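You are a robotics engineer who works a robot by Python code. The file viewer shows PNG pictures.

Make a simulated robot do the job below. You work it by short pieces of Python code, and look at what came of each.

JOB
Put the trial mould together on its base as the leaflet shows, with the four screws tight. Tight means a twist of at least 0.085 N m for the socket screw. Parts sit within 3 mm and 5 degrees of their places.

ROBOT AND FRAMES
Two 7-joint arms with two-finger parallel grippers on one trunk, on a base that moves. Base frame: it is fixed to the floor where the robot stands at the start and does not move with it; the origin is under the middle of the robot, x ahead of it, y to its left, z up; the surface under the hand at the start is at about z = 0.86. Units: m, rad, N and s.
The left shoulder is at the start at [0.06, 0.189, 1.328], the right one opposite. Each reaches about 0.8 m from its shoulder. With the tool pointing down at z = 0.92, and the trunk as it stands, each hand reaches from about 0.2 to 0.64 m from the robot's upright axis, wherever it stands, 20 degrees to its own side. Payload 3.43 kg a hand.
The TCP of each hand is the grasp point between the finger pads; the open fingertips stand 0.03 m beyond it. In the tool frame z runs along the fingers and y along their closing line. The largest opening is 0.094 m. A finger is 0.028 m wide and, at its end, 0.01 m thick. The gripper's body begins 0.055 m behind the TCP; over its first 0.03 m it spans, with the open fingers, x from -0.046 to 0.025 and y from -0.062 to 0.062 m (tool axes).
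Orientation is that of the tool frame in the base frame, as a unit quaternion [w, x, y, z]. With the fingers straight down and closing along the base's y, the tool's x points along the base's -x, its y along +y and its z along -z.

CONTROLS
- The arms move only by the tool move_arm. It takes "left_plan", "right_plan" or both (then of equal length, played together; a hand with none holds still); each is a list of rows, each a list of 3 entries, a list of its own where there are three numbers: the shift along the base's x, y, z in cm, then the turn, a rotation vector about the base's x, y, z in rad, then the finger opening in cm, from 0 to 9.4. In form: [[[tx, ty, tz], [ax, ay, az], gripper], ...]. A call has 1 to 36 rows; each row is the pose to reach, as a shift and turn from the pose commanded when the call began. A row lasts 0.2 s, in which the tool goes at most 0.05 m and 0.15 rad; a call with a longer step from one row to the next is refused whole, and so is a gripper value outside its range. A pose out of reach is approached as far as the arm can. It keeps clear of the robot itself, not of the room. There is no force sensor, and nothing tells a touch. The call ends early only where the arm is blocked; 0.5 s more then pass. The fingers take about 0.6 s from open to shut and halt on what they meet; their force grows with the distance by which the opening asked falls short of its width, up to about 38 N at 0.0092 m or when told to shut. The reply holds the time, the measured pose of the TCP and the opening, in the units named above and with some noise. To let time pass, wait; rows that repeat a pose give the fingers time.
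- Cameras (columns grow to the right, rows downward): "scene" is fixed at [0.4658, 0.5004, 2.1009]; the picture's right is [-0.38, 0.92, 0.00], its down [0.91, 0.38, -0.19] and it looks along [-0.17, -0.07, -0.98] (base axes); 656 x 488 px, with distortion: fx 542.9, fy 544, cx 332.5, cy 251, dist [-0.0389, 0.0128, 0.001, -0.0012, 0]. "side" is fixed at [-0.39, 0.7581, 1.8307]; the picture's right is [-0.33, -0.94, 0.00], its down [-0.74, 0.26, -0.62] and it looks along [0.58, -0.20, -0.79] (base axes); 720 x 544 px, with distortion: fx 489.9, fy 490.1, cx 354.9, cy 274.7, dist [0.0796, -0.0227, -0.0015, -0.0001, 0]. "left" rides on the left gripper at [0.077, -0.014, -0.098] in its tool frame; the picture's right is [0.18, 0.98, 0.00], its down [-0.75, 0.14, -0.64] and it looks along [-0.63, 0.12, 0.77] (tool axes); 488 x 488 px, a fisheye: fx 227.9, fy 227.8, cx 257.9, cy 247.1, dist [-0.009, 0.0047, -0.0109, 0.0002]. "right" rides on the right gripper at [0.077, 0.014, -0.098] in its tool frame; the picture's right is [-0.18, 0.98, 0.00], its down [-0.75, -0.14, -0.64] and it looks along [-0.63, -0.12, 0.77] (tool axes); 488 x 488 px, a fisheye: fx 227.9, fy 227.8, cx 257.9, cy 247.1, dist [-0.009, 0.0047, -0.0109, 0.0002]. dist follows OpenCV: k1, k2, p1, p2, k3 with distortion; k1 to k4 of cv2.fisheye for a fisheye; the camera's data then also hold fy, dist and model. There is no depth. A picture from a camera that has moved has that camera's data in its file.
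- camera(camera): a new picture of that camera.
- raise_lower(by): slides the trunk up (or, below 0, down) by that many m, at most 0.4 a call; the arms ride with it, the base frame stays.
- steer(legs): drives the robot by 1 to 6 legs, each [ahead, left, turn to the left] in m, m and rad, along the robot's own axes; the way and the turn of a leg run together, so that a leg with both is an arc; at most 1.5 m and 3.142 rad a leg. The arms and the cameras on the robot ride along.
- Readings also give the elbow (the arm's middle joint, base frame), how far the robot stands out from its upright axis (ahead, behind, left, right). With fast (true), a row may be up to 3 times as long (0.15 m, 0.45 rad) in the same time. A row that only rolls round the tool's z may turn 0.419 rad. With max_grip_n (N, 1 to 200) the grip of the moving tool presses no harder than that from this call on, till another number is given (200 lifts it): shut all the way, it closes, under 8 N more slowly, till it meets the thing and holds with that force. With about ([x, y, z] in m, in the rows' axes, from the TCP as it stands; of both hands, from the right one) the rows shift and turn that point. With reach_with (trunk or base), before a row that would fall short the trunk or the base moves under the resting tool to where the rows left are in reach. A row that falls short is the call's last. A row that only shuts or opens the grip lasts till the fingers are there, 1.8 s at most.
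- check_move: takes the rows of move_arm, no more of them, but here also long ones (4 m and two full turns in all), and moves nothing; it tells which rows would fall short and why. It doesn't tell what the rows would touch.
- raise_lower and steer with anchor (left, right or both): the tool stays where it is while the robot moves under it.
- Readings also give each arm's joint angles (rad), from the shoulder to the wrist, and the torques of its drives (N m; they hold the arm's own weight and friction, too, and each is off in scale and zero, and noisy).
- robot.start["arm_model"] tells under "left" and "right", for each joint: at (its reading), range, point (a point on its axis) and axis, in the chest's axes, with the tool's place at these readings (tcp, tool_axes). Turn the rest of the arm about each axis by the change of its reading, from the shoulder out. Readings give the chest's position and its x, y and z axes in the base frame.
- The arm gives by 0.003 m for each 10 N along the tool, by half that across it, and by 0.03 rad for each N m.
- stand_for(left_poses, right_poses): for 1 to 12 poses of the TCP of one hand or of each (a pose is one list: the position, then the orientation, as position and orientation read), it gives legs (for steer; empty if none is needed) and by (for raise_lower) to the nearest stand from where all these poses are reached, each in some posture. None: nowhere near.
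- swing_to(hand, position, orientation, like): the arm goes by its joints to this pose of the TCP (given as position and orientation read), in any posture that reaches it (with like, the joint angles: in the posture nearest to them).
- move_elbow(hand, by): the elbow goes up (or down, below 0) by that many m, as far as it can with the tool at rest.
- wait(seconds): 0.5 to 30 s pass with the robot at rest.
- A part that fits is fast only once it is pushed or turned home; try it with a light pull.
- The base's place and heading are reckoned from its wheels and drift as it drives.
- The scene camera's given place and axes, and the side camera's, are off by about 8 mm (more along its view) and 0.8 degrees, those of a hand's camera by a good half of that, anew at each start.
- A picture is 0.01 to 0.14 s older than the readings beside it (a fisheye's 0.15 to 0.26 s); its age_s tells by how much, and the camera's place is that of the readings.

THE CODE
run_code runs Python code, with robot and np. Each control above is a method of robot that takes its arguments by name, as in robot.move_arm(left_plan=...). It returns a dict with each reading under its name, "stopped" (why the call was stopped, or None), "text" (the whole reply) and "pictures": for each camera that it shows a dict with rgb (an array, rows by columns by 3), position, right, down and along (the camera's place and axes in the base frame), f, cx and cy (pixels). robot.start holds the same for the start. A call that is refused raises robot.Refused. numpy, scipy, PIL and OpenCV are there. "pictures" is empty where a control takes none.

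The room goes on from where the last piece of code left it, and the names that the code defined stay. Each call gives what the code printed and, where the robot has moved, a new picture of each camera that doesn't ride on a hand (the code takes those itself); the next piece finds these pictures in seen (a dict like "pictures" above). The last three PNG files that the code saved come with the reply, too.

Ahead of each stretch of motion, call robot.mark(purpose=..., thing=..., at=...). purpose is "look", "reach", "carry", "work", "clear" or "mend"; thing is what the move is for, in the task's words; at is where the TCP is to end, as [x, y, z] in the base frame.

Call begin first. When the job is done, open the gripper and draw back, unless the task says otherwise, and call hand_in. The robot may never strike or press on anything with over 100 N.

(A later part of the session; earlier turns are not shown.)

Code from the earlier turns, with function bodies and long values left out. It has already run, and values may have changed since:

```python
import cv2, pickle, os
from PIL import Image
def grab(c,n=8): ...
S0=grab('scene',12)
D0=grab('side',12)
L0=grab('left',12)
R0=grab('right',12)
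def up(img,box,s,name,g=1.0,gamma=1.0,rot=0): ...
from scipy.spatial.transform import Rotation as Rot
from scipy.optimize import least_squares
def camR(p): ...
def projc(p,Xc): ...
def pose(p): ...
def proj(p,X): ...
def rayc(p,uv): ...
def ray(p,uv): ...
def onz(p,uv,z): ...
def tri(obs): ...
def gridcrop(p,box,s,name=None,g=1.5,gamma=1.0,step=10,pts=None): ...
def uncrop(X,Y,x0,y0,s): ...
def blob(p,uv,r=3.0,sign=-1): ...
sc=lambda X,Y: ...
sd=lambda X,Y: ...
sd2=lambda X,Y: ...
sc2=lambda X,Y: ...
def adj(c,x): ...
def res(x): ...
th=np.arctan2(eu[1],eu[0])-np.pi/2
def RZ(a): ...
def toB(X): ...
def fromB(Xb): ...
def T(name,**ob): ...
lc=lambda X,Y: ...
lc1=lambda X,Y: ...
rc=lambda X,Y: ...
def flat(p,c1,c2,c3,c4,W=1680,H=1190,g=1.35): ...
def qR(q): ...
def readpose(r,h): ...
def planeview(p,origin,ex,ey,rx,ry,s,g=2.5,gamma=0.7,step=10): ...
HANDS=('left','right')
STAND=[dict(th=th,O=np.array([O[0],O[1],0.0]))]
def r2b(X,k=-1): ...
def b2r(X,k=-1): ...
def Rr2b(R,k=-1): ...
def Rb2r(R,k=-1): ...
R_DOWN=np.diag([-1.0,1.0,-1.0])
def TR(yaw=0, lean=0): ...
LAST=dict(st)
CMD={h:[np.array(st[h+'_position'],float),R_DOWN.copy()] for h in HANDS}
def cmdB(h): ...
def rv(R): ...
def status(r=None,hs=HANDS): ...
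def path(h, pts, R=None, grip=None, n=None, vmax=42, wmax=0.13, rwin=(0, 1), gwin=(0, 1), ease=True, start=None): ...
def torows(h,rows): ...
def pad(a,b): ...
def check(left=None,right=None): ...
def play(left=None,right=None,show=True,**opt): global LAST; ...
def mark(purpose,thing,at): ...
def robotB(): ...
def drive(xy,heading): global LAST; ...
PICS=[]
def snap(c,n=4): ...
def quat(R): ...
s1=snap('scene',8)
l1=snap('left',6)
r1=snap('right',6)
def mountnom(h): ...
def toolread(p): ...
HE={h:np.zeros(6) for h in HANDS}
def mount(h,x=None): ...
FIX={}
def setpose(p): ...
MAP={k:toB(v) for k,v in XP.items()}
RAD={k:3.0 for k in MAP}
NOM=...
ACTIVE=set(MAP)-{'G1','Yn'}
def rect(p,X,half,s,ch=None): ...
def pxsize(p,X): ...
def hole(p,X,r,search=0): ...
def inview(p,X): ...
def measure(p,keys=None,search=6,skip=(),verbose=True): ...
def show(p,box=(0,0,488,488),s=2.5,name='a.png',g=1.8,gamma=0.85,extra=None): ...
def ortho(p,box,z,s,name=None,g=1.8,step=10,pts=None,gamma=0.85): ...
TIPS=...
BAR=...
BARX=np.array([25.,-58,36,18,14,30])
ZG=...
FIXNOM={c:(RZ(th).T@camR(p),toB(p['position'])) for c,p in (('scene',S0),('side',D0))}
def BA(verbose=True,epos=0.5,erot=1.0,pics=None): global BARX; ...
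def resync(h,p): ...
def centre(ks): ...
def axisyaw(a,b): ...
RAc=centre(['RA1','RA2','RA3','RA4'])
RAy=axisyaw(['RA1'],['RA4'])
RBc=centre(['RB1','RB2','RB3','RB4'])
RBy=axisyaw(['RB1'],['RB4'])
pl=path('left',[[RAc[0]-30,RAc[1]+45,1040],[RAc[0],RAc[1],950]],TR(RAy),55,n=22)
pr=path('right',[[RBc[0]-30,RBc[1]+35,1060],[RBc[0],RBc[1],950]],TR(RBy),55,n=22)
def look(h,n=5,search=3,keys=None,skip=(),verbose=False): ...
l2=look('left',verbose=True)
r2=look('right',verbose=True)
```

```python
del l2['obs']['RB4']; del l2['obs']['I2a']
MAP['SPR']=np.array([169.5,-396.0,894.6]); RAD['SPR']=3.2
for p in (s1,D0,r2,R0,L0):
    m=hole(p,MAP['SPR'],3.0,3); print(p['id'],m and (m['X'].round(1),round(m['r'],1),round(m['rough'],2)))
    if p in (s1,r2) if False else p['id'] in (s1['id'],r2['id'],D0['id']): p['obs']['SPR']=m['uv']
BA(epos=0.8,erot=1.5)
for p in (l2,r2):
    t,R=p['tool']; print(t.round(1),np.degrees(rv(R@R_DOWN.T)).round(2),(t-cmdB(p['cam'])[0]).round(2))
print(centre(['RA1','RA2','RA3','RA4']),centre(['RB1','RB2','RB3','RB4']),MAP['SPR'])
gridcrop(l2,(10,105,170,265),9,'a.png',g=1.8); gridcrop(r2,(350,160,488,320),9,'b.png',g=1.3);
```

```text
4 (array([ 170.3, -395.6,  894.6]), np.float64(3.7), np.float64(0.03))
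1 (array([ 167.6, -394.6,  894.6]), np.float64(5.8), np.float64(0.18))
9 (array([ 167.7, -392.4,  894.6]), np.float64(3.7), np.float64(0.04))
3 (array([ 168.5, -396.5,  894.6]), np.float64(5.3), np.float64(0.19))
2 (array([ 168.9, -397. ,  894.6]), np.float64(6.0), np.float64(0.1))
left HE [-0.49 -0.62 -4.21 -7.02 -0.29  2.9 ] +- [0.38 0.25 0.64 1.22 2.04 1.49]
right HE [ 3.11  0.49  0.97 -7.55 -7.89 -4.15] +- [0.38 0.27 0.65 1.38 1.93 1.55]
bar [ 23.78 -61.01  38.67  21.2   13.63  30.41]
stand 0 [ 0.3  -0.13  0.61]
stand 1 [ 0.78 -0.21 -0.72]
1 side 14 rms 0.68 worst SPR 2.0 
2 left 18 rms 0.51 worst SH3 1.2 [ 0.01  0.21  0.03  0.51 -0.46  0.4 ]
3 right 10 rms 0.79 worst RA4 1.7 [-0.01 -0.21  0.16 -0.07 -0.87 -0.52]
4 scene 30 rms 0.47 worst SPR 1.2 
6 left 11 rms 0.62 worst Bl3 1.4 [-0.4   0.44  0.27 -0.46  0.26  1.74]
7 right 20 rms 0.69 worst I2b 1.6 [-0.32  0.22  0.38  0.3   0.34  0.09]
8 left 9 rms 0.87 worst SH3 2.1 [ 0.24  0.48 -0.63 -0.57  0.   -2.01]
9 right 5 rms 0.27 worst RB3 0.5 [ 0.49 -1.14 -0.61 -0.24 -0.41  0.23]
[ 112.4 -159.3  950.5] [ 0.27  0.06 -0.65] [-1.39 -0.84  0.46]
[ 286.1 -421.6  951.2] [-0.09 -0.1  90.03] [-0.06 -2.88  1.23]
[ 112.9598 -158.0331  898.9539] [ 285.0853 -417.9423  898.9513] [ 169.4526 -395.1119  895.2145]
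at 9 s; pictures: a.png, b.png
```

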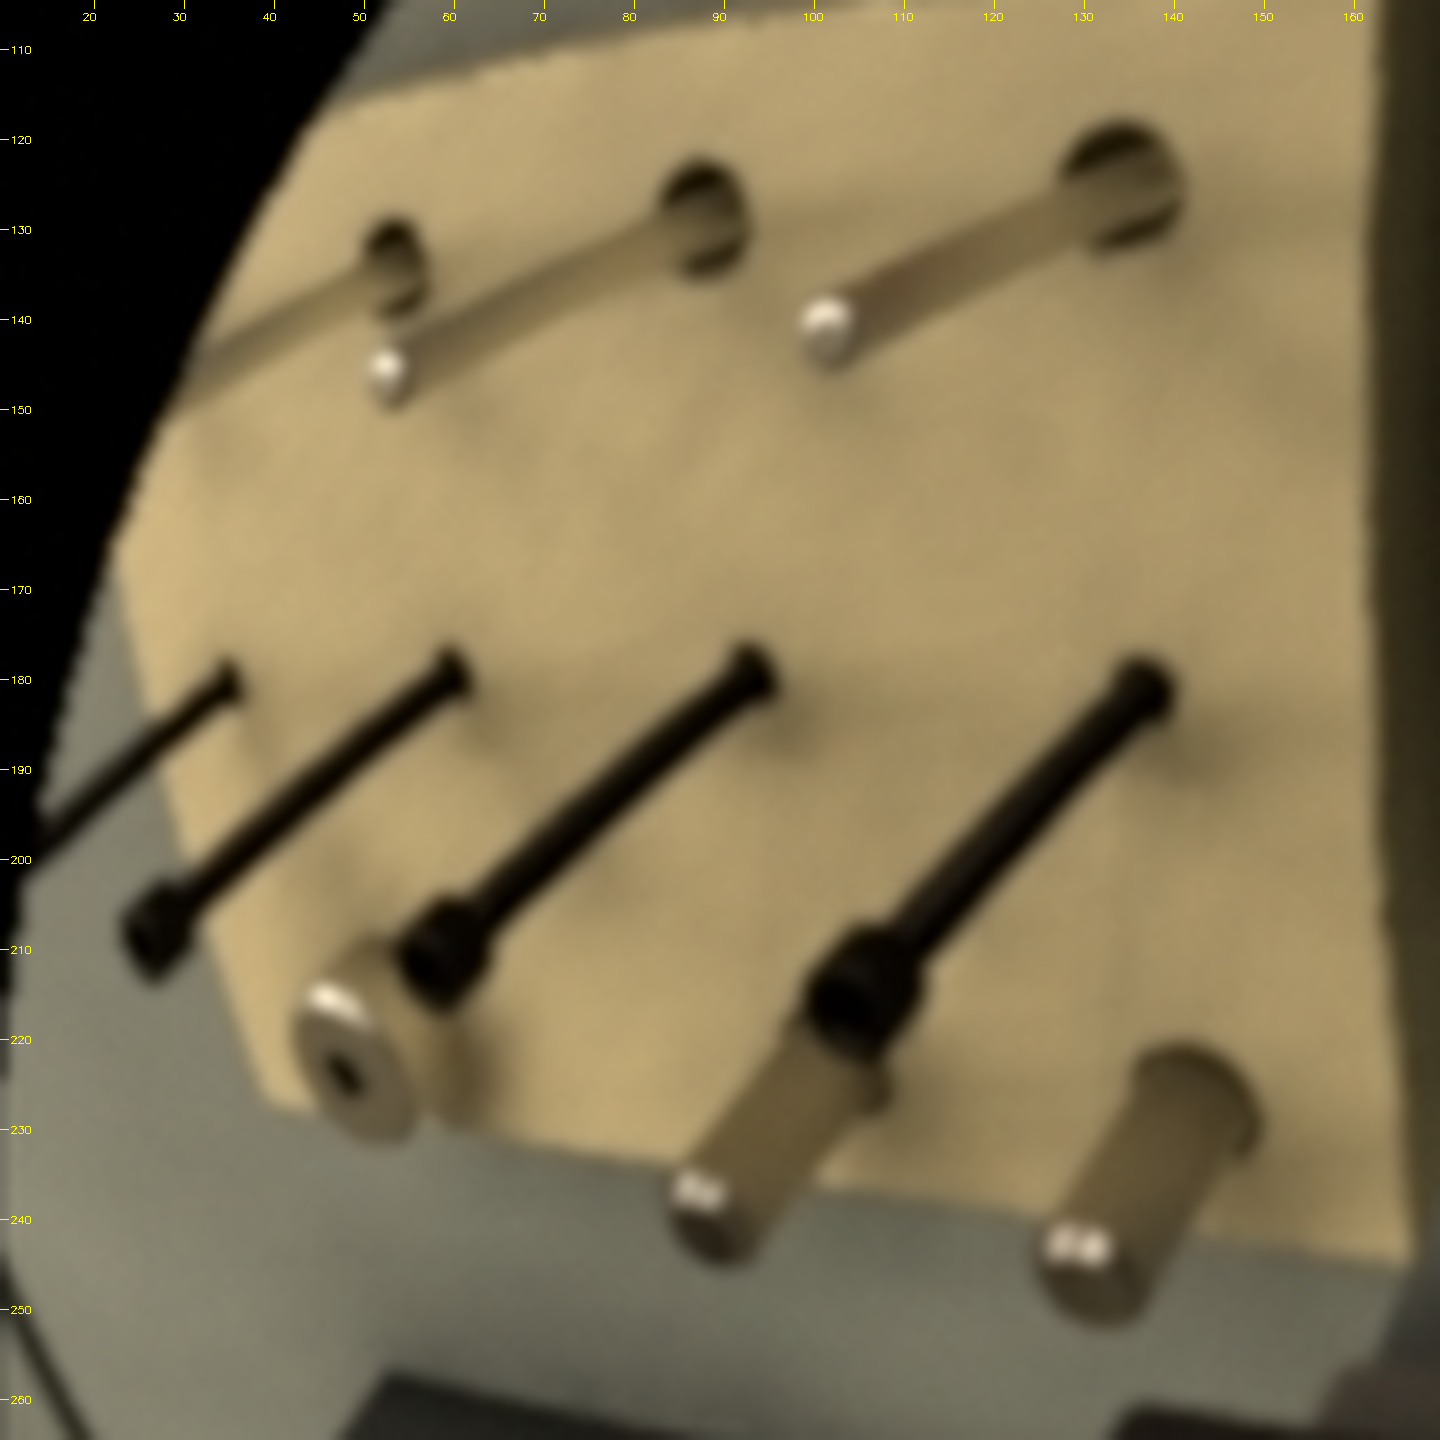

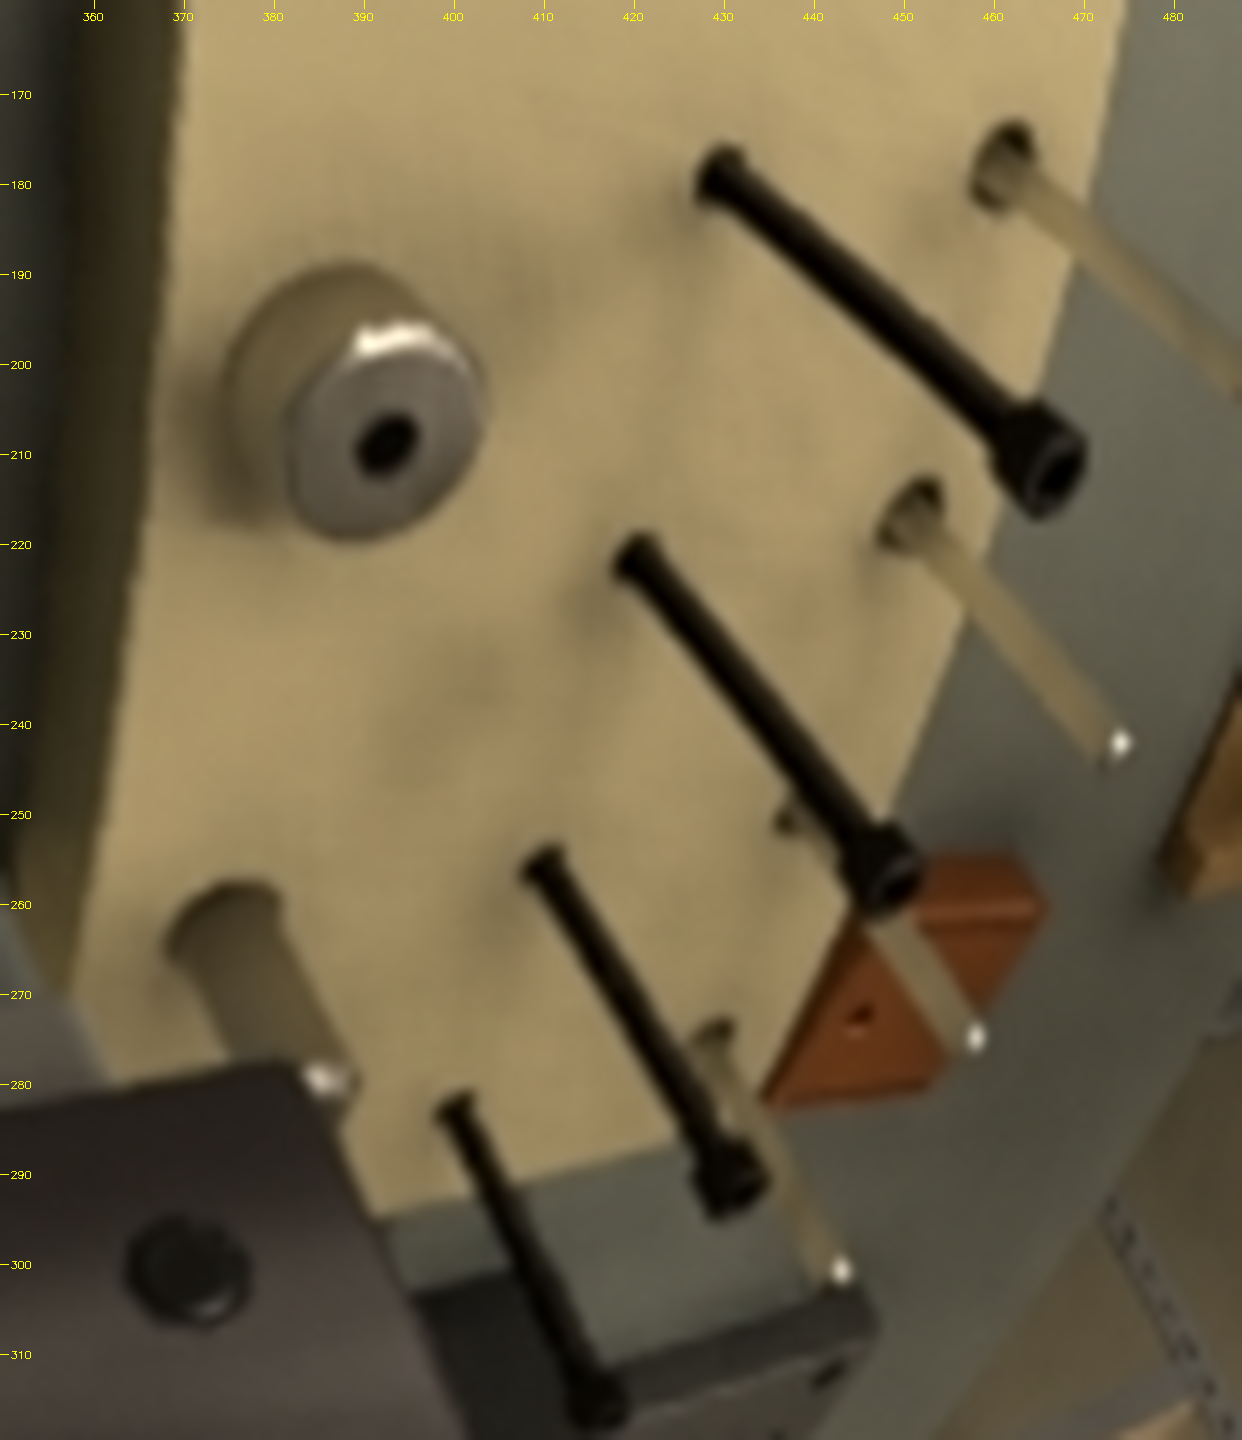

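```python
ERR={h:(np.zeros(3),np.eye(3)) for h in HANDS}
def seterr(p):
    h=p['cam']; t,R=p['tool']; c,Rc=r2b(p['cmd'][0],p['stand']),Rr2b(p['cmd'][1],p['stand']); ERR[h]=(t-c,R@Rc.T)
def go(h,pts,R=None,grip=None,**kw):
    # points and orientation are true bench poses; the last seen error is taken off
    e,Re=ERR[h]
    return path(h,np.atleast_2d(np.array(pts,float))-e,None if R is None else Re.T@R,grip,**kw)
def shut(rows,g=0): return rows+[(rows[-1][0],rows[-1][1],g)]
seterr(l2); seterr(r2)
RAc=centre(['RA1','RA2','RA3','RA4']); RAy=axisyaw(['RA1'],['RA4']); RBc=centre(['RB1','RB2','RB3','RB4']); RBy=axisyaw(['RB1'],['RB4'])
pl=shut(go('left',[RAc[0],RAc[1],906],TR(RAy),40,n=5)); pr=shut(go('right',[RBc[0],RBc[1],906],TR(RBy),40,n=5))
play(pl,pr)
l3=look('left',verbose=True,skip=('RB4','I2a')); r3=look('right',verbose=True)
show(l3,(0,0,488,340),3,'a.png'); show(r3,(0,0,488,340),3,'b.png');
```

```text
left B [ 112.9 -159.5  906.6] err [-1.5 -2.3  1.1] rot [ 0.42 -0.33 -0.04] grip 29.8 q [-0.77  1.36  0.24  0.98 -0.    0.56  0.24] tau [0.44, -21.57, -6.99, -2.24, -0.25, -0.33, 0.2]
right B [ 283.1 -418.1  906.2] err [-2.  -3.1  1.4] rot [ 0.16 -0.15  0.16] grip 29.8 q [ 0.63  1.26  0.31  1.13  0.    0.44 -1.68] tau [-0.51, -14.47, -8.11, -2.28, -0.36, 0.0, 0.02]
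t 10.8 stopped None chest z 1.3275
left 10 {'BH4': [0.3, -1.5], 'I1b': [0.5, -2.4], 'RA1': [0.3, -2.0], 'SH4': [0.1, -2.0]}
left pic 10 picture pose - cmd [-1.85 -2.57  1.  ] [ 5.5 -4.5  1.2] mrad; n obs 4
right 11 {'RB1': [-2.7, 1.3], 'RB3': [-2.7, 1.4], 'RB4': [-2.8, 1.4]}
right pic 11 picture pose - cmd [-2.46 -1.7   0.34] [ 0.2 -1.4  3.8] mrad; n obs 3
at 11 s; pictures: scene, side, a.png, b.png
```

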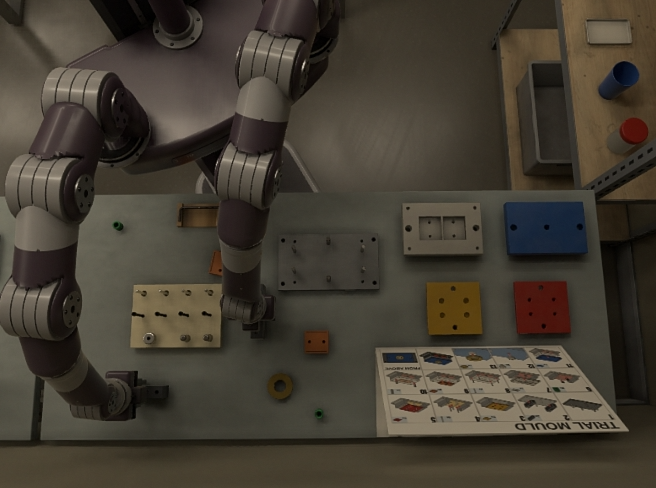

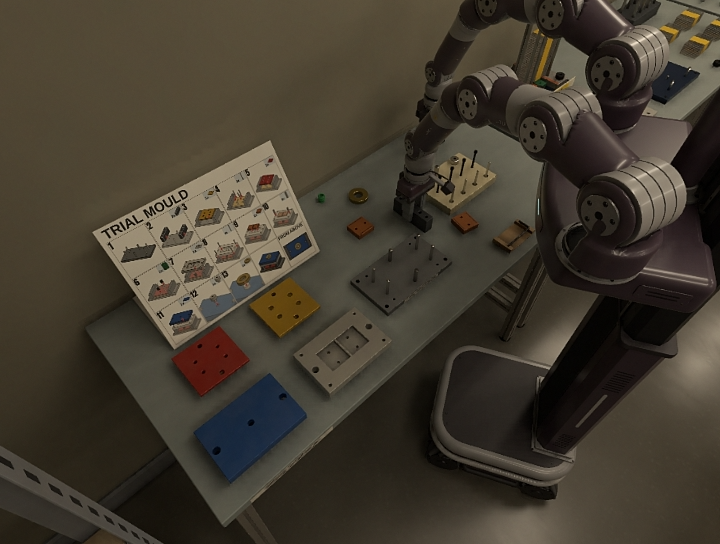

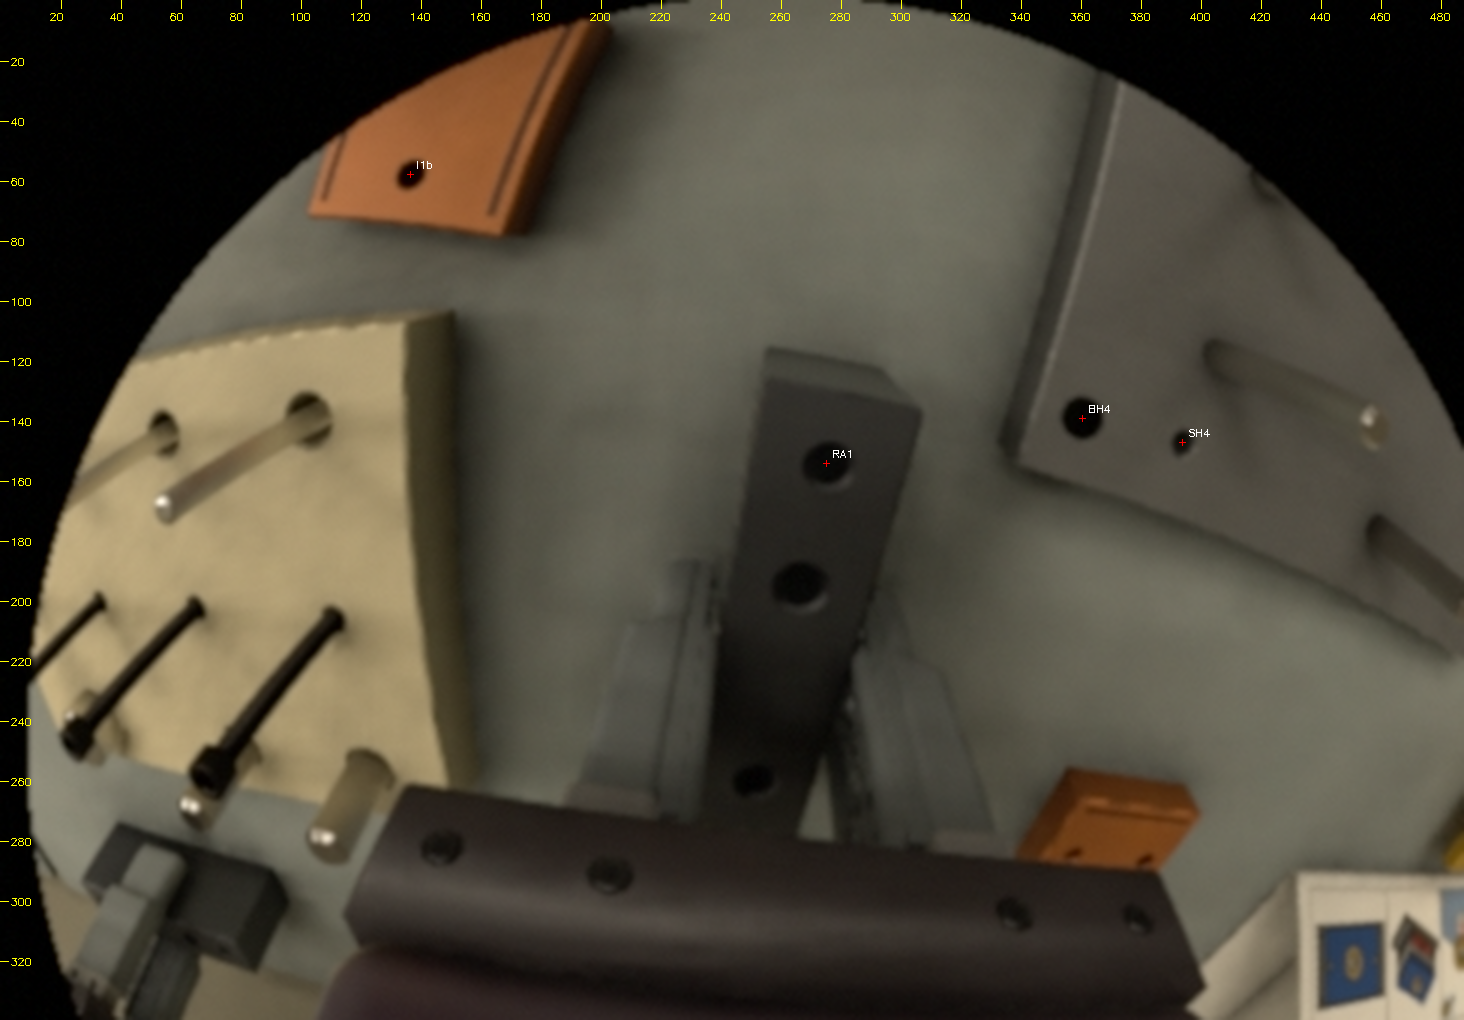

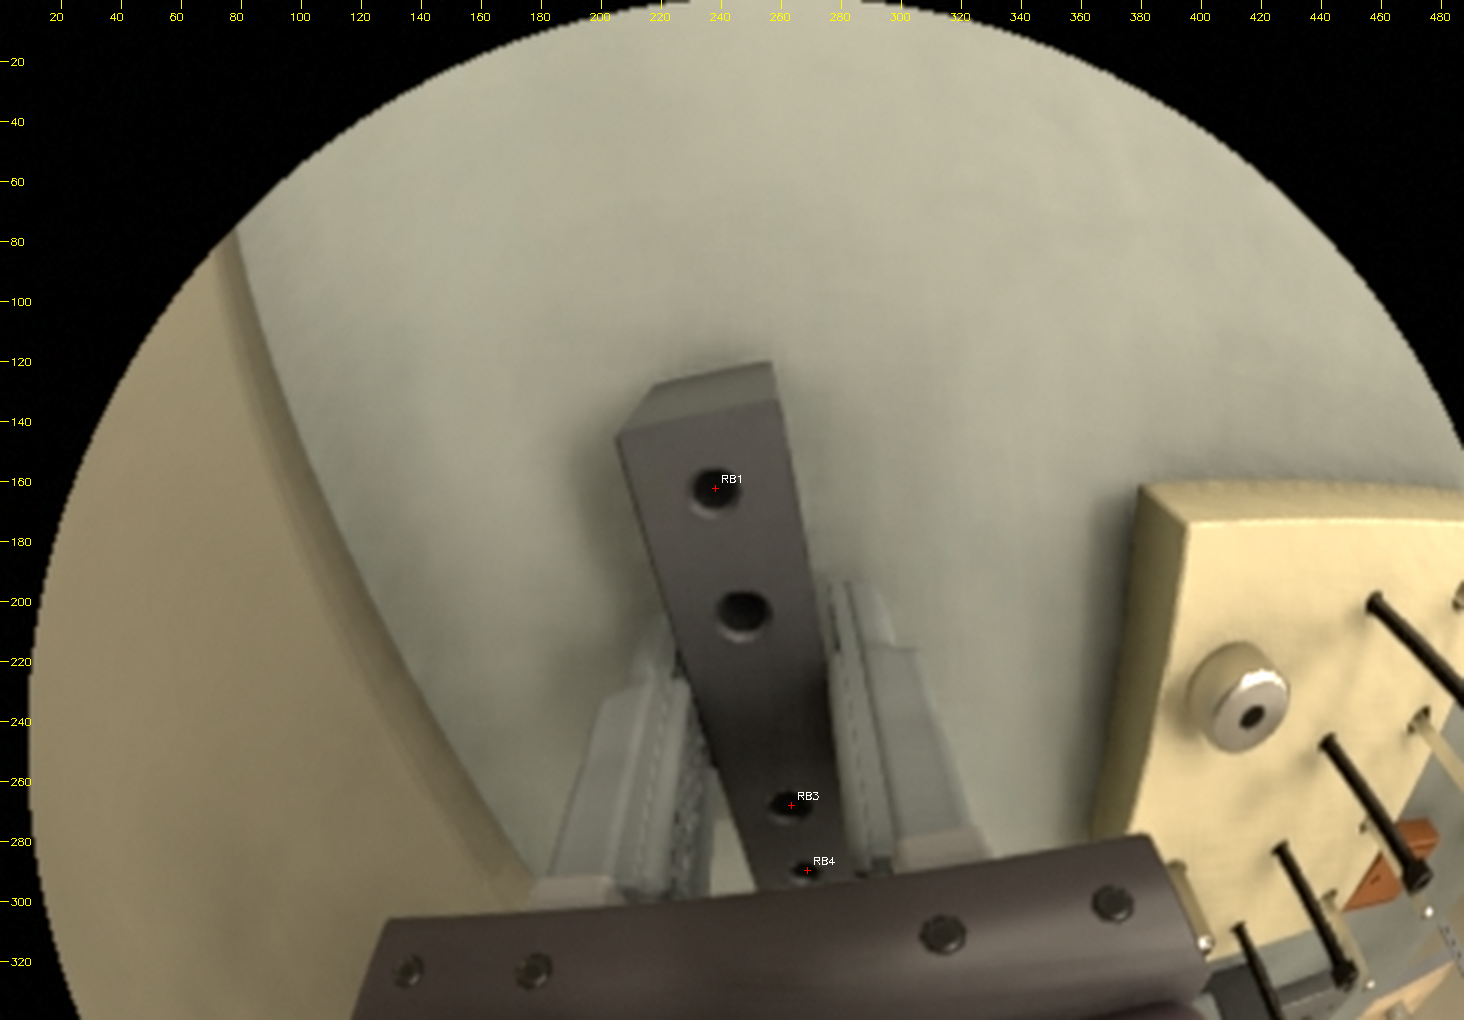

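```python
def usecmd(p,e=None):
    h=p['cam']; c,Rc=r2b(p['cmd'][0],p['stand']),Rr2b(p['cmd'][1],p['stand']); e=e or ERR[h]
    settool(p,c+e[0],e[1]@Rc)
def settool(p,t,R):
    p['tool']=(t,R); tm,Rm=mount(p['cam']); p['Rc']=R@Rm; p['Cc']=t+R@tm
usecmd(l3); usecmd(r3)
a=ortho(l3,(40,170,-195,-120),899,8,g=3,gamma=0.7); b=ortho(r3,(250,325,-490,-360),899,8,g=2,gamma=0.7)
Image.fromarray(a).save('a.png'); Image.fromarray(b).save('b.png')
Image.fromarray(np.hstack([gridcrop(l3,(190,170,335,300),5.5,None,3,0.7),gridcrop(r3,(180,175,325,305),5.5,None,2,0.7)])).save('c.png')
print(LAST['text'])
```

```text
time_s: 10.8
left_position: [0.4591, 0.3099, 0.9066]
left_orientation: [0.003, -0.2, 0.98, 0.002]
left_gripper_width: 0.0298
left_joint angles: [-0.768, 1.36, 0.236, 0.984, -0.002, 0.555, 0.243]
left_joint torques: [0.44, -21.57, -6.99, -2.24, -0.25, -0.33, 0.2]
left_elbow: [0.2819, 0.2807, 1.3235]
right_position: [0.7179, 0.1399, 0.9062]
right_orientation: [-0.001, 0.835, -0.55, -0.001]
right_gripper_width: 0.0298
right_joint angles: [0.634, 1.26, 0.309, 1.126, 0.003, 0.445, -1.682]
right_joint torques: [-0.51, -14.47, -8.11, -2.28, -0.36, 0.0, 0.02]
right_elbow: [0.5723, 0.0966, 1.3422]
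left joints allow a turn about the tool's z of: [3.142, -2.793]
right joints allow a turn about the tool's z of: [4.538, -1.222]
trunk travel left (down, up): [-0.9, 0.09]
robot x, y, heading: [0.0917, 0.0712, 0.932]
stands out: [0.486, 0.25, 0.279, 0.547]
chest position: [0.0931, 0.0698, 1.3275]
chest axes: [[0.5965, 0.8026, -0.0021], [-0.8026, 0.5965, 0.002], [0.0028, 0.0005, 1.0]]
at 11 s; pictures: a.png, b.png, c.png
```

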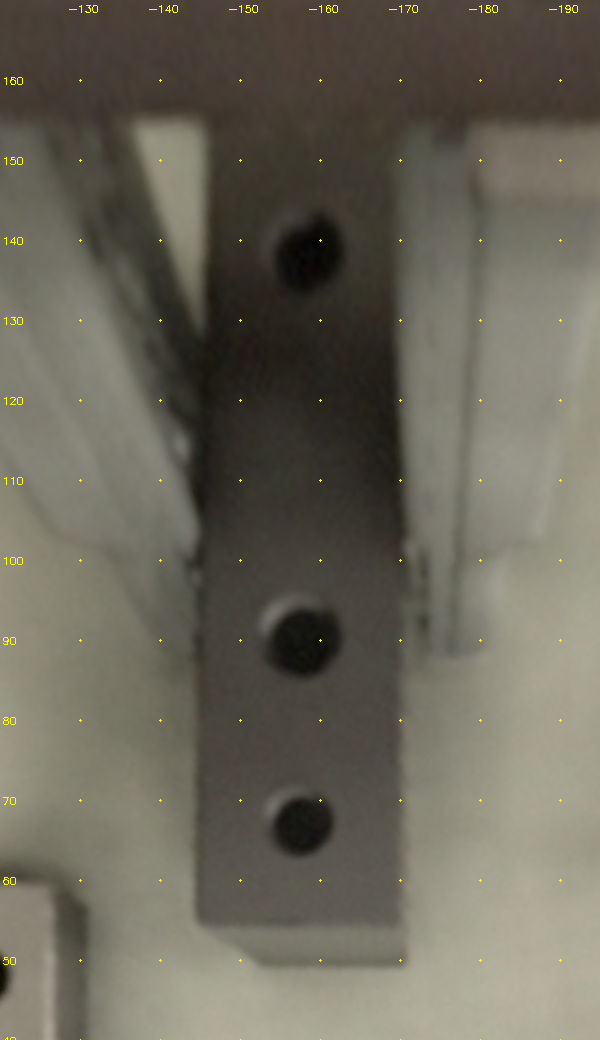

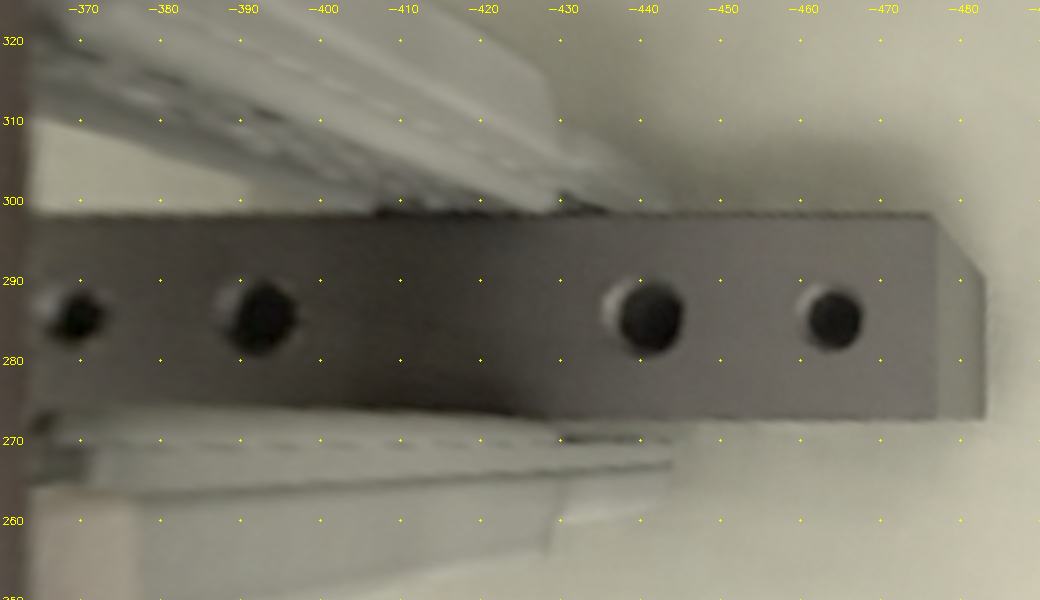

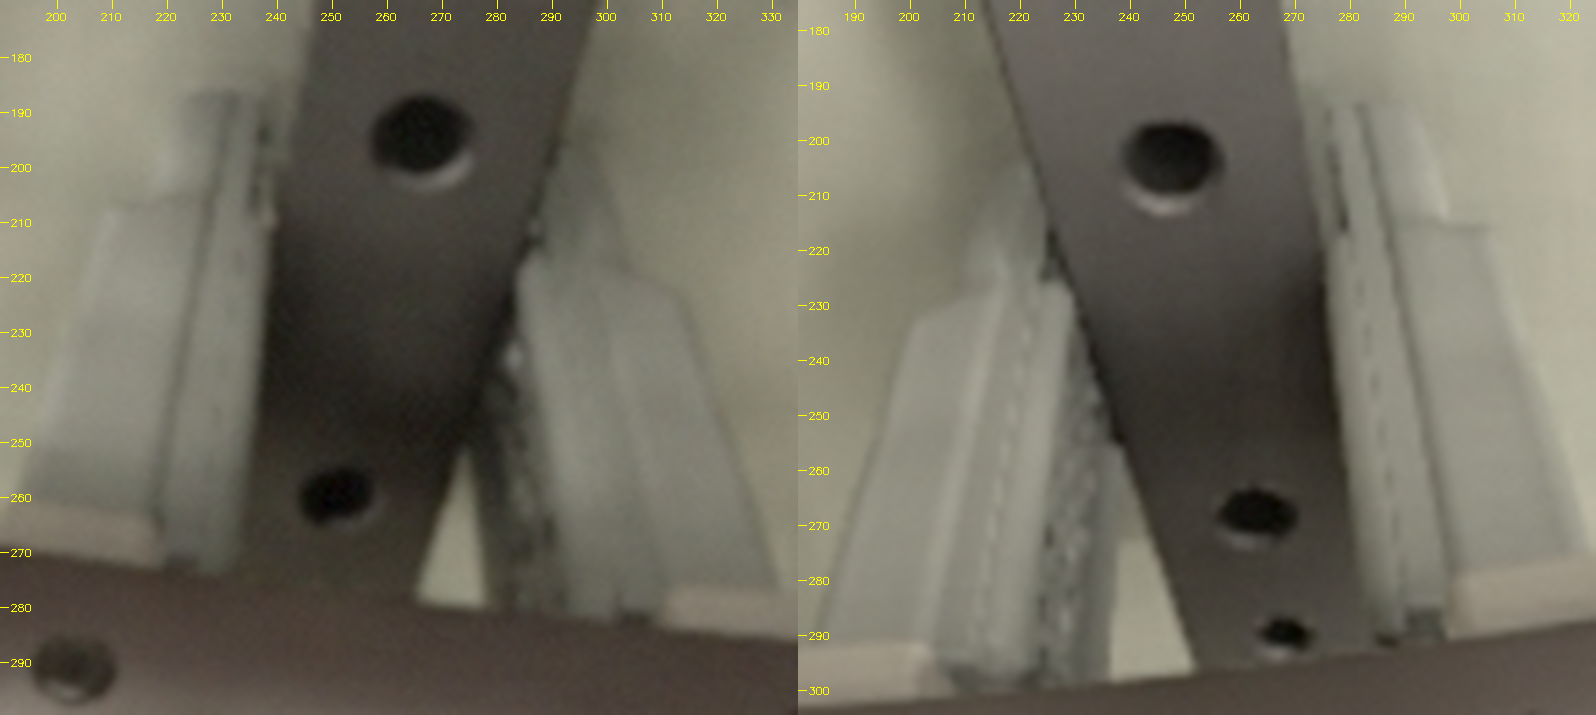

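```python
from scipy.ndimage import map_coordinates, gaussian_filter1d
def seg(a,b,step=2.5,trim=2.0):
    a=np.array(a,float); b=np.array(b,float); L=np.linalg.norm(b-a); t=(b-a)/L
    s=np.linspace(trim,L-trim,max(2,int((L-2*trim)/step)+1)); return np.hstack([a+s[:,None]*t,np.tile(t,(len(s),1))])
def arc(c,r,a0=0,a1=360,n=None):
    n=n or max(8,int(abs(a1-a0)/360*2*np.pi*r/1.5)); a=np.radians(a0+(np.arange(n)+.5)/n*(a1-a0))
    return np.stack([c[0]+r*np.cos(a),c[1]+r*np.sin(a),np.full(n,float(c[2])),-np.sin(a),np.cos(a),0*a],1)
def xf(E,t,R): return np.hstack([E[:,:3]@R.T+t,E[:,3:]@R.T])
BODY={'left':np.array([(0,330),(108,290),(116,262),(134,256),(250,272),(388,285),(406,325),(488,335),(488,488),(0,488)]),'right':np.array([(0,350),(112,330),(126,300),(250,292),(384,272),(412,278),(412,325),(488,330),(488,488),(0,488)])}
def fingermask(p):
    m=np.zeros((488,488),np.uint8); tm,Rm=mount(p['cam']); w=p['grip']/2
    cv2.fillPoly(m,[BODY[p['cam']].astype(np.int32)],1)
    for sg in(-1,1):
        for (y0,y1,z0,z1) in((w,w+8.5,5,30.5),(w-2.2,w+15,-60,7)):
            P=np.array([(x,sg*y,z) for x in(-14.5,0,14.5) for y in(y0,y1) for z in np.linspace(z0,z1,4)])
            cv2.fillConvexPoly(m,cv2.convexHull(projc(p,(P-tm)@Rm).astype(np.int32)),1)
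    yy,xx=np.mgrid[:488,:488]; m[np.hypot(xx-257.9,yy-247.1)>241]=1
    return cv2.dilate(m,np.ones((5,5),np.uint8))
def hidden(C,X,boxes):
    out=np.zeros(len(X),bool)
    for t,R,lo,hi in boxes:
        o=R.T@(C-t); d=(X-C)@R; d=np.where(np.abs(d)<1e-9,1e-9,d)
        a=(np.array(lo)-o)/d; b=(np.array(hi)-o)/d; t0=np.minimum(a,b).max(1); t1=np.maximum(a,b).min(1)
        L=np.linalg.norm(X-C,axis=1); out|=(t0<t1)&(t1>0)&((np.minimum(t1,1)-t0)*L>1.5)&((1-t0)*L>2.5)
    return out
def edges(p,E,rng=3.0,boxes=(),thr=2.0,mask=True,pol=0):
    u=proj(p,E[:,:3]); t=proj(p,E[:,:3]+0.3*E[:,3:])-u; t/=np.linalg.norm(t,axis=1,keepdims=True)+1e-12; nr=np.stack([-t[:,1],t[:,0]],1)
    s=np.arange(-rng-2,rng+2.01,0.25); H,W=p['img'].shape[:2]; prof=0
    for k in(-0.8,0,0.8):
        q=u[:,None,:]+s[None,:,None]*nr[:,None,:]+k*t[:,None,:]
        prof=prof+cv2.remap(p['img'].astype(np.float32),q[...,0].astype(np.float32),q[...,1].astype(np.float32),cv2.INTER_CUBIC)/3
    gv=gaussian_filter1d(prof,2.0,axis=1,order=1)*4; g=np.linalg.norm(gv,axis=2)
    if pol: g=g*(np.sign(gv.sum(2))==pol)
    pk=np.zeros_like(g,bool); pk[:,1:-1]=(g[:,1:-1]>=g[:,:-2])&(g[:,1:-1]>g[:,2:]); pk&=np.abs(s)<=rng
    sc_=g*pk*np.exp(-0.5*(s/(0.8*rng))**2); i=sc_.argmax(1); n=np.arange(len(i)); i=np.clip(i,1,len(s)-2)
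    a,b,c=g[n,i-1],g[n,i],g[n,i+1]; off=s[i]+0.25*np.clip(0.5*(a-c)/(a-2*b+c-1e-9),-1,1)
    ok=(sc_.max(1)>0)&(b>thr)&(u[:,0]>4)&(u[:,0]<W-5)&(u[:,1]>4)&(u[:,1]<H-5)
    if p['cam'] in HANDS:
        R,C=pose(p); ok&=((E[:,:3]-C)@R)[:,2]>0
        if mask:
            if 'mask' not in p: p['mask']=fingermask(p)
            ok&=p['mask'][np.clip(u[:,1].round().astype(int),0,H-1),np.clip(u[:,0].round().astype(int),0,W-1)]==0
    if len(boxes): ok&=~hidden(pose(p)[1],E[:,:3],boxes)
    return ok,u+off[:,None]*nr,nr
def rob(a): return np.sign(a)*np.sqrt(2*np.log1p(a*a/2))
def dpose(t,R,x): return t+x[:3],Rot.from_rotvec(np.array(x[3:])/1000).as_matrix()@R
def fitpart(pics,E,t,R,sig=(5,5,0.1,0.1,0.1,50),rngs=(4,2.5,1.5),boxes=(),own=None,sp=0.35,thr=2.0,verbose=True,mask=True):
    x=np.zeros(6); sig=np.array(sig,float)
    for rng in rngs:
        tt,RR=dpose(t,R,x); bx=list(boxes)+([(tt,RR)+tuple(own)] if own else [])
        M=[edges(p,xf(E,tt,RR),rng,bx,thr,mask) for p in pics]
        def f(x,raw=False):
            tt,RR=dpose(t,R,x); r=np.concatenate([((proj(p,E[ok,:3]@RR.T+tt)-q[ok])*nr[ok]).sum(1) for p,(ok,q,nr) in zip(pics,M) if ok.any()])
            return r if raw else np.r_[rob(r/(sp*max(1,rng/2)))*0.5,x/sig]
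        s=least_squares(f,x); x=s.x
    for p,(ok,q,nr) in zip(pics,M): p['edgepts']=q[ok]
    if verbose: print('fit',x.round(2),'+-',np.sqrt(np.diag(np.linalg.inv(s.jac.T@s.jac))).round(2),'n',[int(m[0].sum()) for m in M],'med',np.median(np.abs(f(x,True))).round(2))
    return dpose(t,R,x)
def locate(p,E=None,sig=(0.8,0.8,0.8,3,3,3),rngs=(4,2.5,1.5),boxes=(),sp=0.35,thr=2.0,keys=None,skip=(),search=2.5,verbose=True):
    t,R=p['tool']; x=np.zeros(6); sig=np.array(sig,float); tm,Rm=mount(p['cam']); p['mask']=fingermask(p)
    ks=[k for k in (ACTIVE if keys is None else keys) if k not in skip and inview(p,MAP[k])]
    ks=[k for k in ks if not p['mask'][tuple(proj(p,MAP[k])[0].round().astype(int)[::-1])] and not hidden(p['Cc'],MAP[k][None],boxes)[0]]
    p['obs']={}
    if ks: measure(p,ks,search=search,verbose=False)
    ks=list(p['obs']); X=np.array([MAP[k] for k in ks]).reshape(-1,3); U=np.array([p['obs'][k] for k in ks]).reshape(-1,2)
    sg=np.hypot(0.15,0.15*228/np.linalg.norm(X-p['Cc'],axis=1))[:,None]
    for rng in (rngs if E is not None else (0,)):
        if E is not None: ok,q,nr=edges(p,E,rng,boxes,thr)
        def f(x,raw=False):
            tt,RR=dpose(t,R,x); Rc=RR@Rm; C=tt+RR@tm
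            a=(projc(p,(X-C)@Rc)-U) if len(ks) else np.zeros((0,2))
            b=((projc(p,(E[ok,:3]-C)@Rc)-q[ok])*nr[ok]).sum(1) if E is not None else np.zeros(0)
            return (a,b) if raw else np.r_[rob((a/sg).ravel()/1.5)*1.5,rob(b/(sp*max(1,rng/2)))*0.5,x/sig]
        s=least_squares(f,x); x=s.x; settool(p,*dpose(t,R,x))
    if E is not None: p['edgepts']=q[ok]
    a,b=f(x,True); p['cov']=np.linalg.inv(s.jac.T@s.jac)
    if verbose: print(p['cam'],p['id'],'moved',x.round(2),'+-',np.sqrt(np.diag(p['cov'])).round(2),{k:v.round(1).tolist() for k,v in zip(ks,a)},'edges',len(b),np.median(np.abs(b)).round(2) if len(b) else '')
    seterr(p); print('   tool',p['tool'][0].round(2),np.degrees(rv(p['tool'][1]@R_DOWN.T)).round(2),'err',ERR[p['cam']][0].round(2),(1000*rv(ERR[p['cam']][1])).round(1))
    return p
def overlay(p,E,box=(0,0,488,340),s=3,name='a.png',g=2,gamma=0.8):
    a=show(p,box,s,None,g,gamma)
    def dots(U,col):
        for q in U:
            if np.all(np.abs(q)<2000): cv2.circle(a,(int(((q[0]-box[0]+0.5)*s-0.5)*16),int(((q[1]-box[1]+0.5)*s-0.5)*16)),14,col,-1,cv2.LINE_AA,4)
    dots(proj(p,E[:,:3]),(0,255,255)); dots(p.get('edgepts',[]),(255,60,60))
    if name: Image.fromarray(a).save(name)
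    return a
def rectE(hx,hy,z,c=(0,0),sides='nflr'):
    d={'n':((-hx,-hy),(-hx,hy)),'f':((hx,-hy),(hx,hy)),'l':((-hx,hy),(hx,hy)),'r':((-hx,-hy),(hx,-hy))}
    return np.vstack([seg((c[0]+d[k][0][0],c[1]+d[k][0][1],z),(c[0]+d[k][1][0],c[1]+d[k][1][1],z)) for k in sides])
# rail frame: origin at the middle of its top face
E_RAIL=np.vstack([rectE(60,12.8,0),seg((-60,-12.8,-40),(-60,12.8,-40)),seg((-60,-12.8,0),(-60,-12.8,-40)),seg((-60,12.8,0),(-60,12.8,-40))])
B_RAIL=((-60,-12.8,-40),(60,12.8,0))
RAILK=['RA1','RA2','RA3','RA4','RB1','RB2','RB3','RB4']
locate(l3,skip=RAILK+['I2a','I2b'],sig=(0.5,0.5,0.5,3,3,3))
pA=fitpart([l3],E_RAIL,np.r_[RAc[:2],899],RZ(np.radians(RAy)),sig=(3,3,1,5,5,30),own=B_RAIL)
pB=fitpart([r3],E_RAIL,np.r_[RBc[:2],899],RZ(np.radians(RBy)),sig=(3,3,1,5,5,30),own=B_RAIL)
def inhand(p,P): t,R=p['tool']; return R.T@(P[0]-t),R.T@P[1]
HELD={'left':inhand(l3,pA),'right':inhand(r3,pB)}
for h in HANDS: print(HELD[h][0].round(2),np.degrees(rv(R_DOWN@HELD[h][1])).round(2))
overlay(l3,xf(E_RAIL,*pA),(170,100,350,290),6,'a.png'); overlay(r3,xf(E_RAIL,*pB),(170,100,350,300),6,'b.png');
```

```text
left 10 moved [-0.58  0.07 -0.28  1.58 -0.11  1.19] +- [0.14 0.25 0.27 2.65 2.71 1.26] {'BH4': [-0.3, -0.3], 'I1b': [0.1, 0.0], 'SH4': [0.3, 0.1]} edges 0 
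   tool [ 112.38 -157.96  905.72] [ 0.09 -0.01 -0.33] err [-1.97 -0.77  0.19] [ 6.3  0.9 -1.6]
fit [ 0.51  0.2   0.47 -4.81  3.25  0.6 ] +- [0.13 0.22 0.57 4.13 3.82 4.31] n [78] med 0.4
fit [ 0.1   0.4   1.55 -1.92 -3.06  1.76] +- [0.14 0.13 0.52 3.55 4.37 2.44] n [85] med 0.33
[-1.08  0.13  6.25] [-0.37  0.19 -0.03]
[-0.4  -0.1   5.45] [-0.18  0.11  0.1 ]
at 11 s; pictures: a.png, b.png
```

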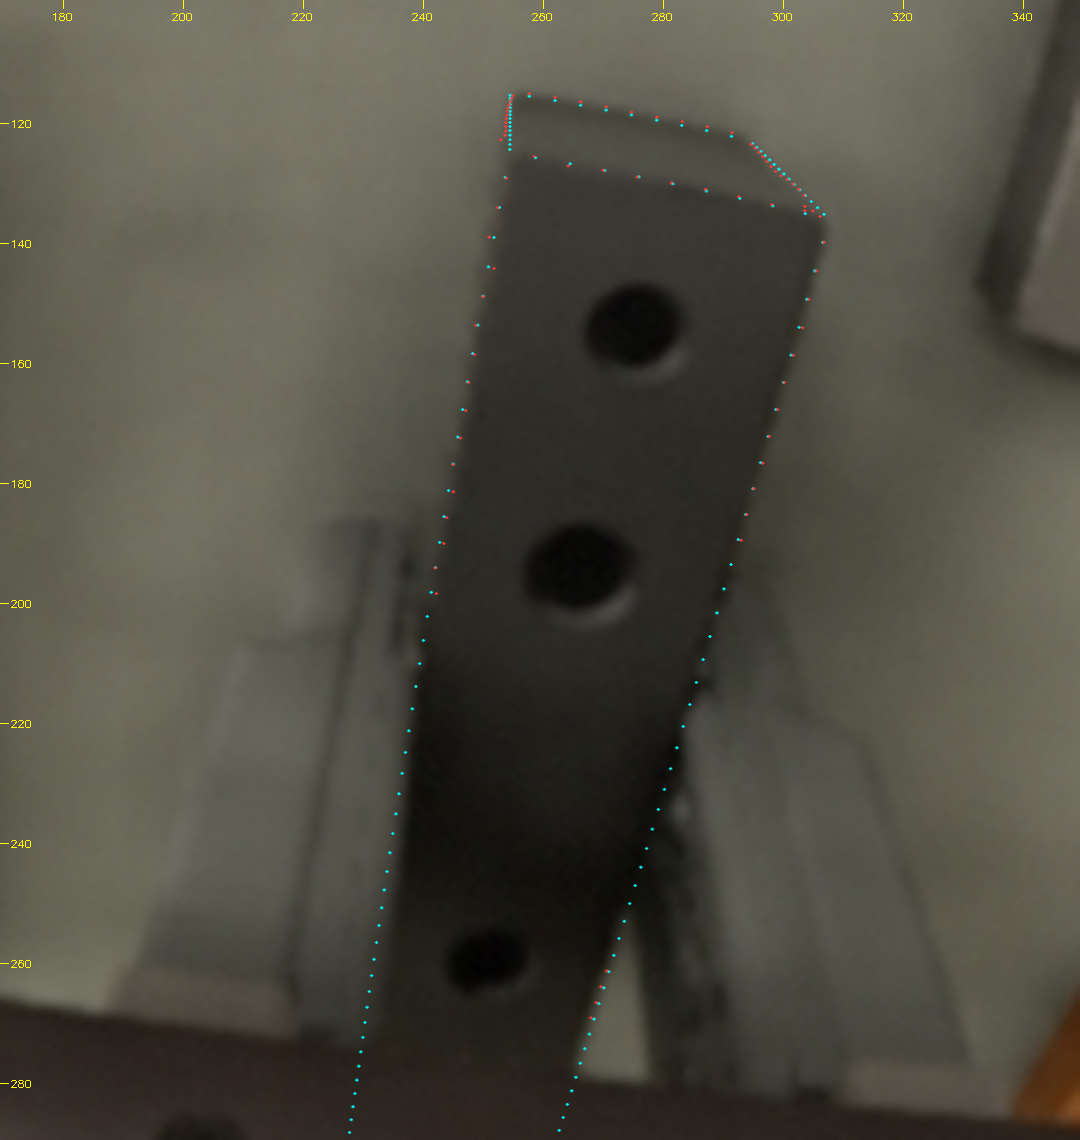

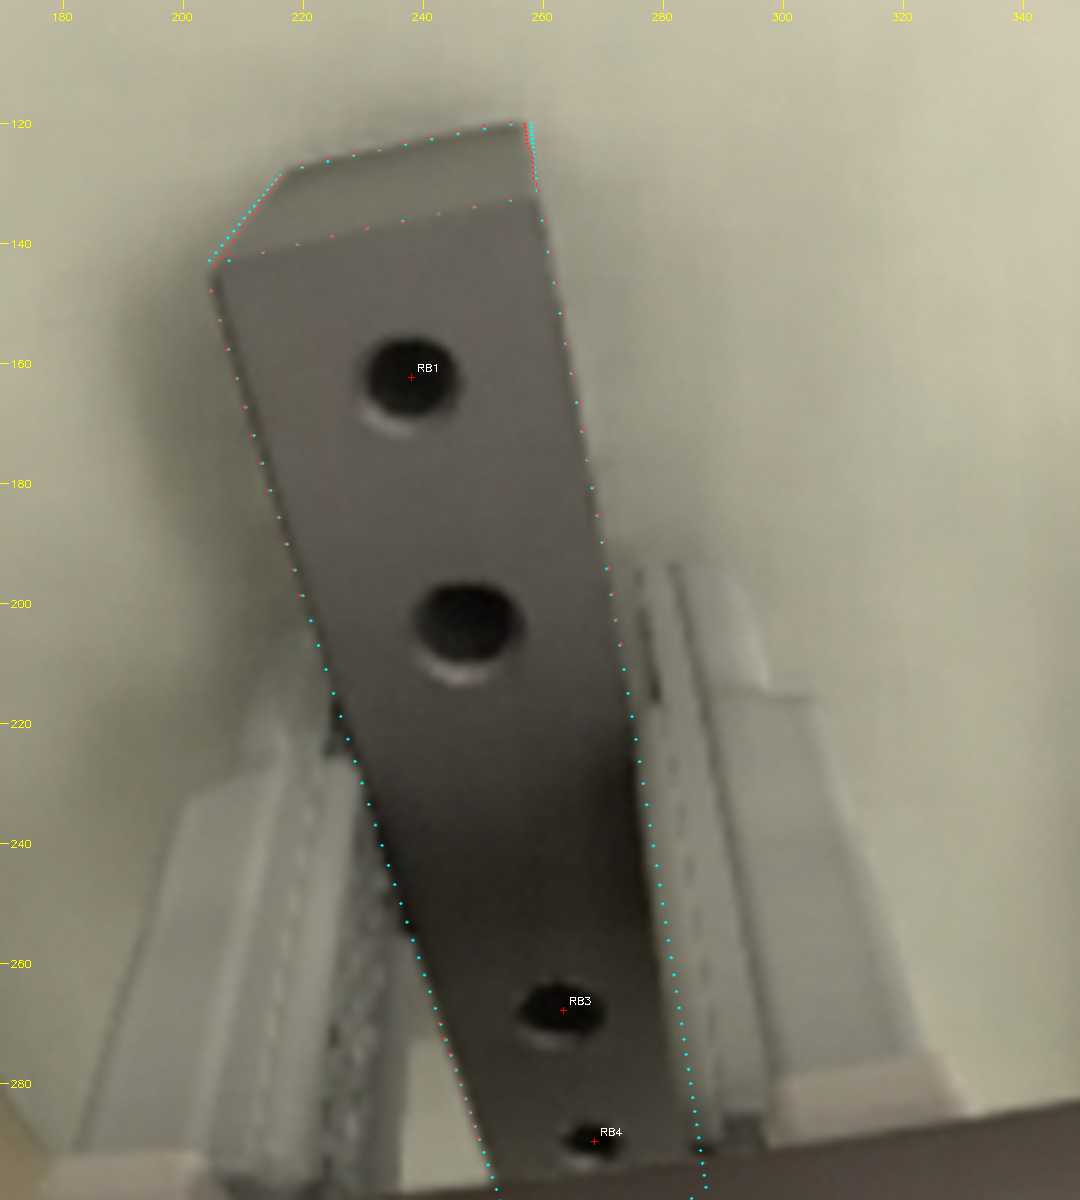

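```python
for p in (l3,r3): p['obs']={k:v for k,v in p['obs'].items() if k not in RAILK}
ACTIVE-=set(RAILK)
mark('carry','the two rails',[RAc[0],RAc[1],985])
pl=path('left',cmdB('left')[0]+[0,0,80],n=7); pr=path('right',cmdB('right')[0]+[0,0,100],n=7)
play(pl,pr)
def see(h,n=5):
    p=snap(h,n); usecmd(p); return p
def heldpose(p,H=None): t,R=p['tool']; H=H or HELD[p['cam']]; return t+R@H[0],R@H[1]
l4=see('left'); r4=see('right')
for p in (l4,r4):
    P=fitpart([p],E_RAIL,*heldpose(p),sig=(2,2,2,20,20,20),own=B_RAIL); H=inhand(p,P); print(H[0].round(2),np.degrees(rv(R_DOWN@H[1])).round(2))
Image.fromarray(np.hstack([overlay(p,xf(E_RAIL,*heldpose(p)),(170,100,350,300),4,None) for p in (l4,r4)])).save('a.png')
```

```text
left B [ 113.9 -159.1  987.3] err [-0.4 -1.9  1.8] rot [ 0.42 -0.33 -0.04] grip 29.8 q [-0.77  1.11  0.26  1.16 -0.    0.6   0.24] tau [0.54, -22.29, -8.65, -3.09, -0.03, -0.02, 0.13]
right B [ 284.8 -417.2 1006.5] err [-0.3 -2.2  1.7] rot [ 0.16 -0.15  0.16] grip 29.8 q [ 0.63  0.96  0.32  1.33  0.    0.52 -1.68] tau [-0.72, -16.45, -10.55, -3.59, -0.23, -0.22, 0.0]
t 12.8 stopped None chest z 1.3287
fit [-0.2  -0.54  1.12  7.49  0.68 -3.33] +- [0.15 0.18 0.61 6.77 5.18 3.29] n [80] med 0.25
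[-0.88 -0.41  5.13] [ 0.06  0.23 -0.22]
fit [  0.05   0.06  -0.33  -1.44 -16.04  -0.85] +- [0.15 0.14 0.55 4.85 5.94 2.52] n [84] med 0.16
[-0.46 -0.15  5.79] [-1.09  0.19  0.05]
at 13 s; pictures: scene, side, a.png
```

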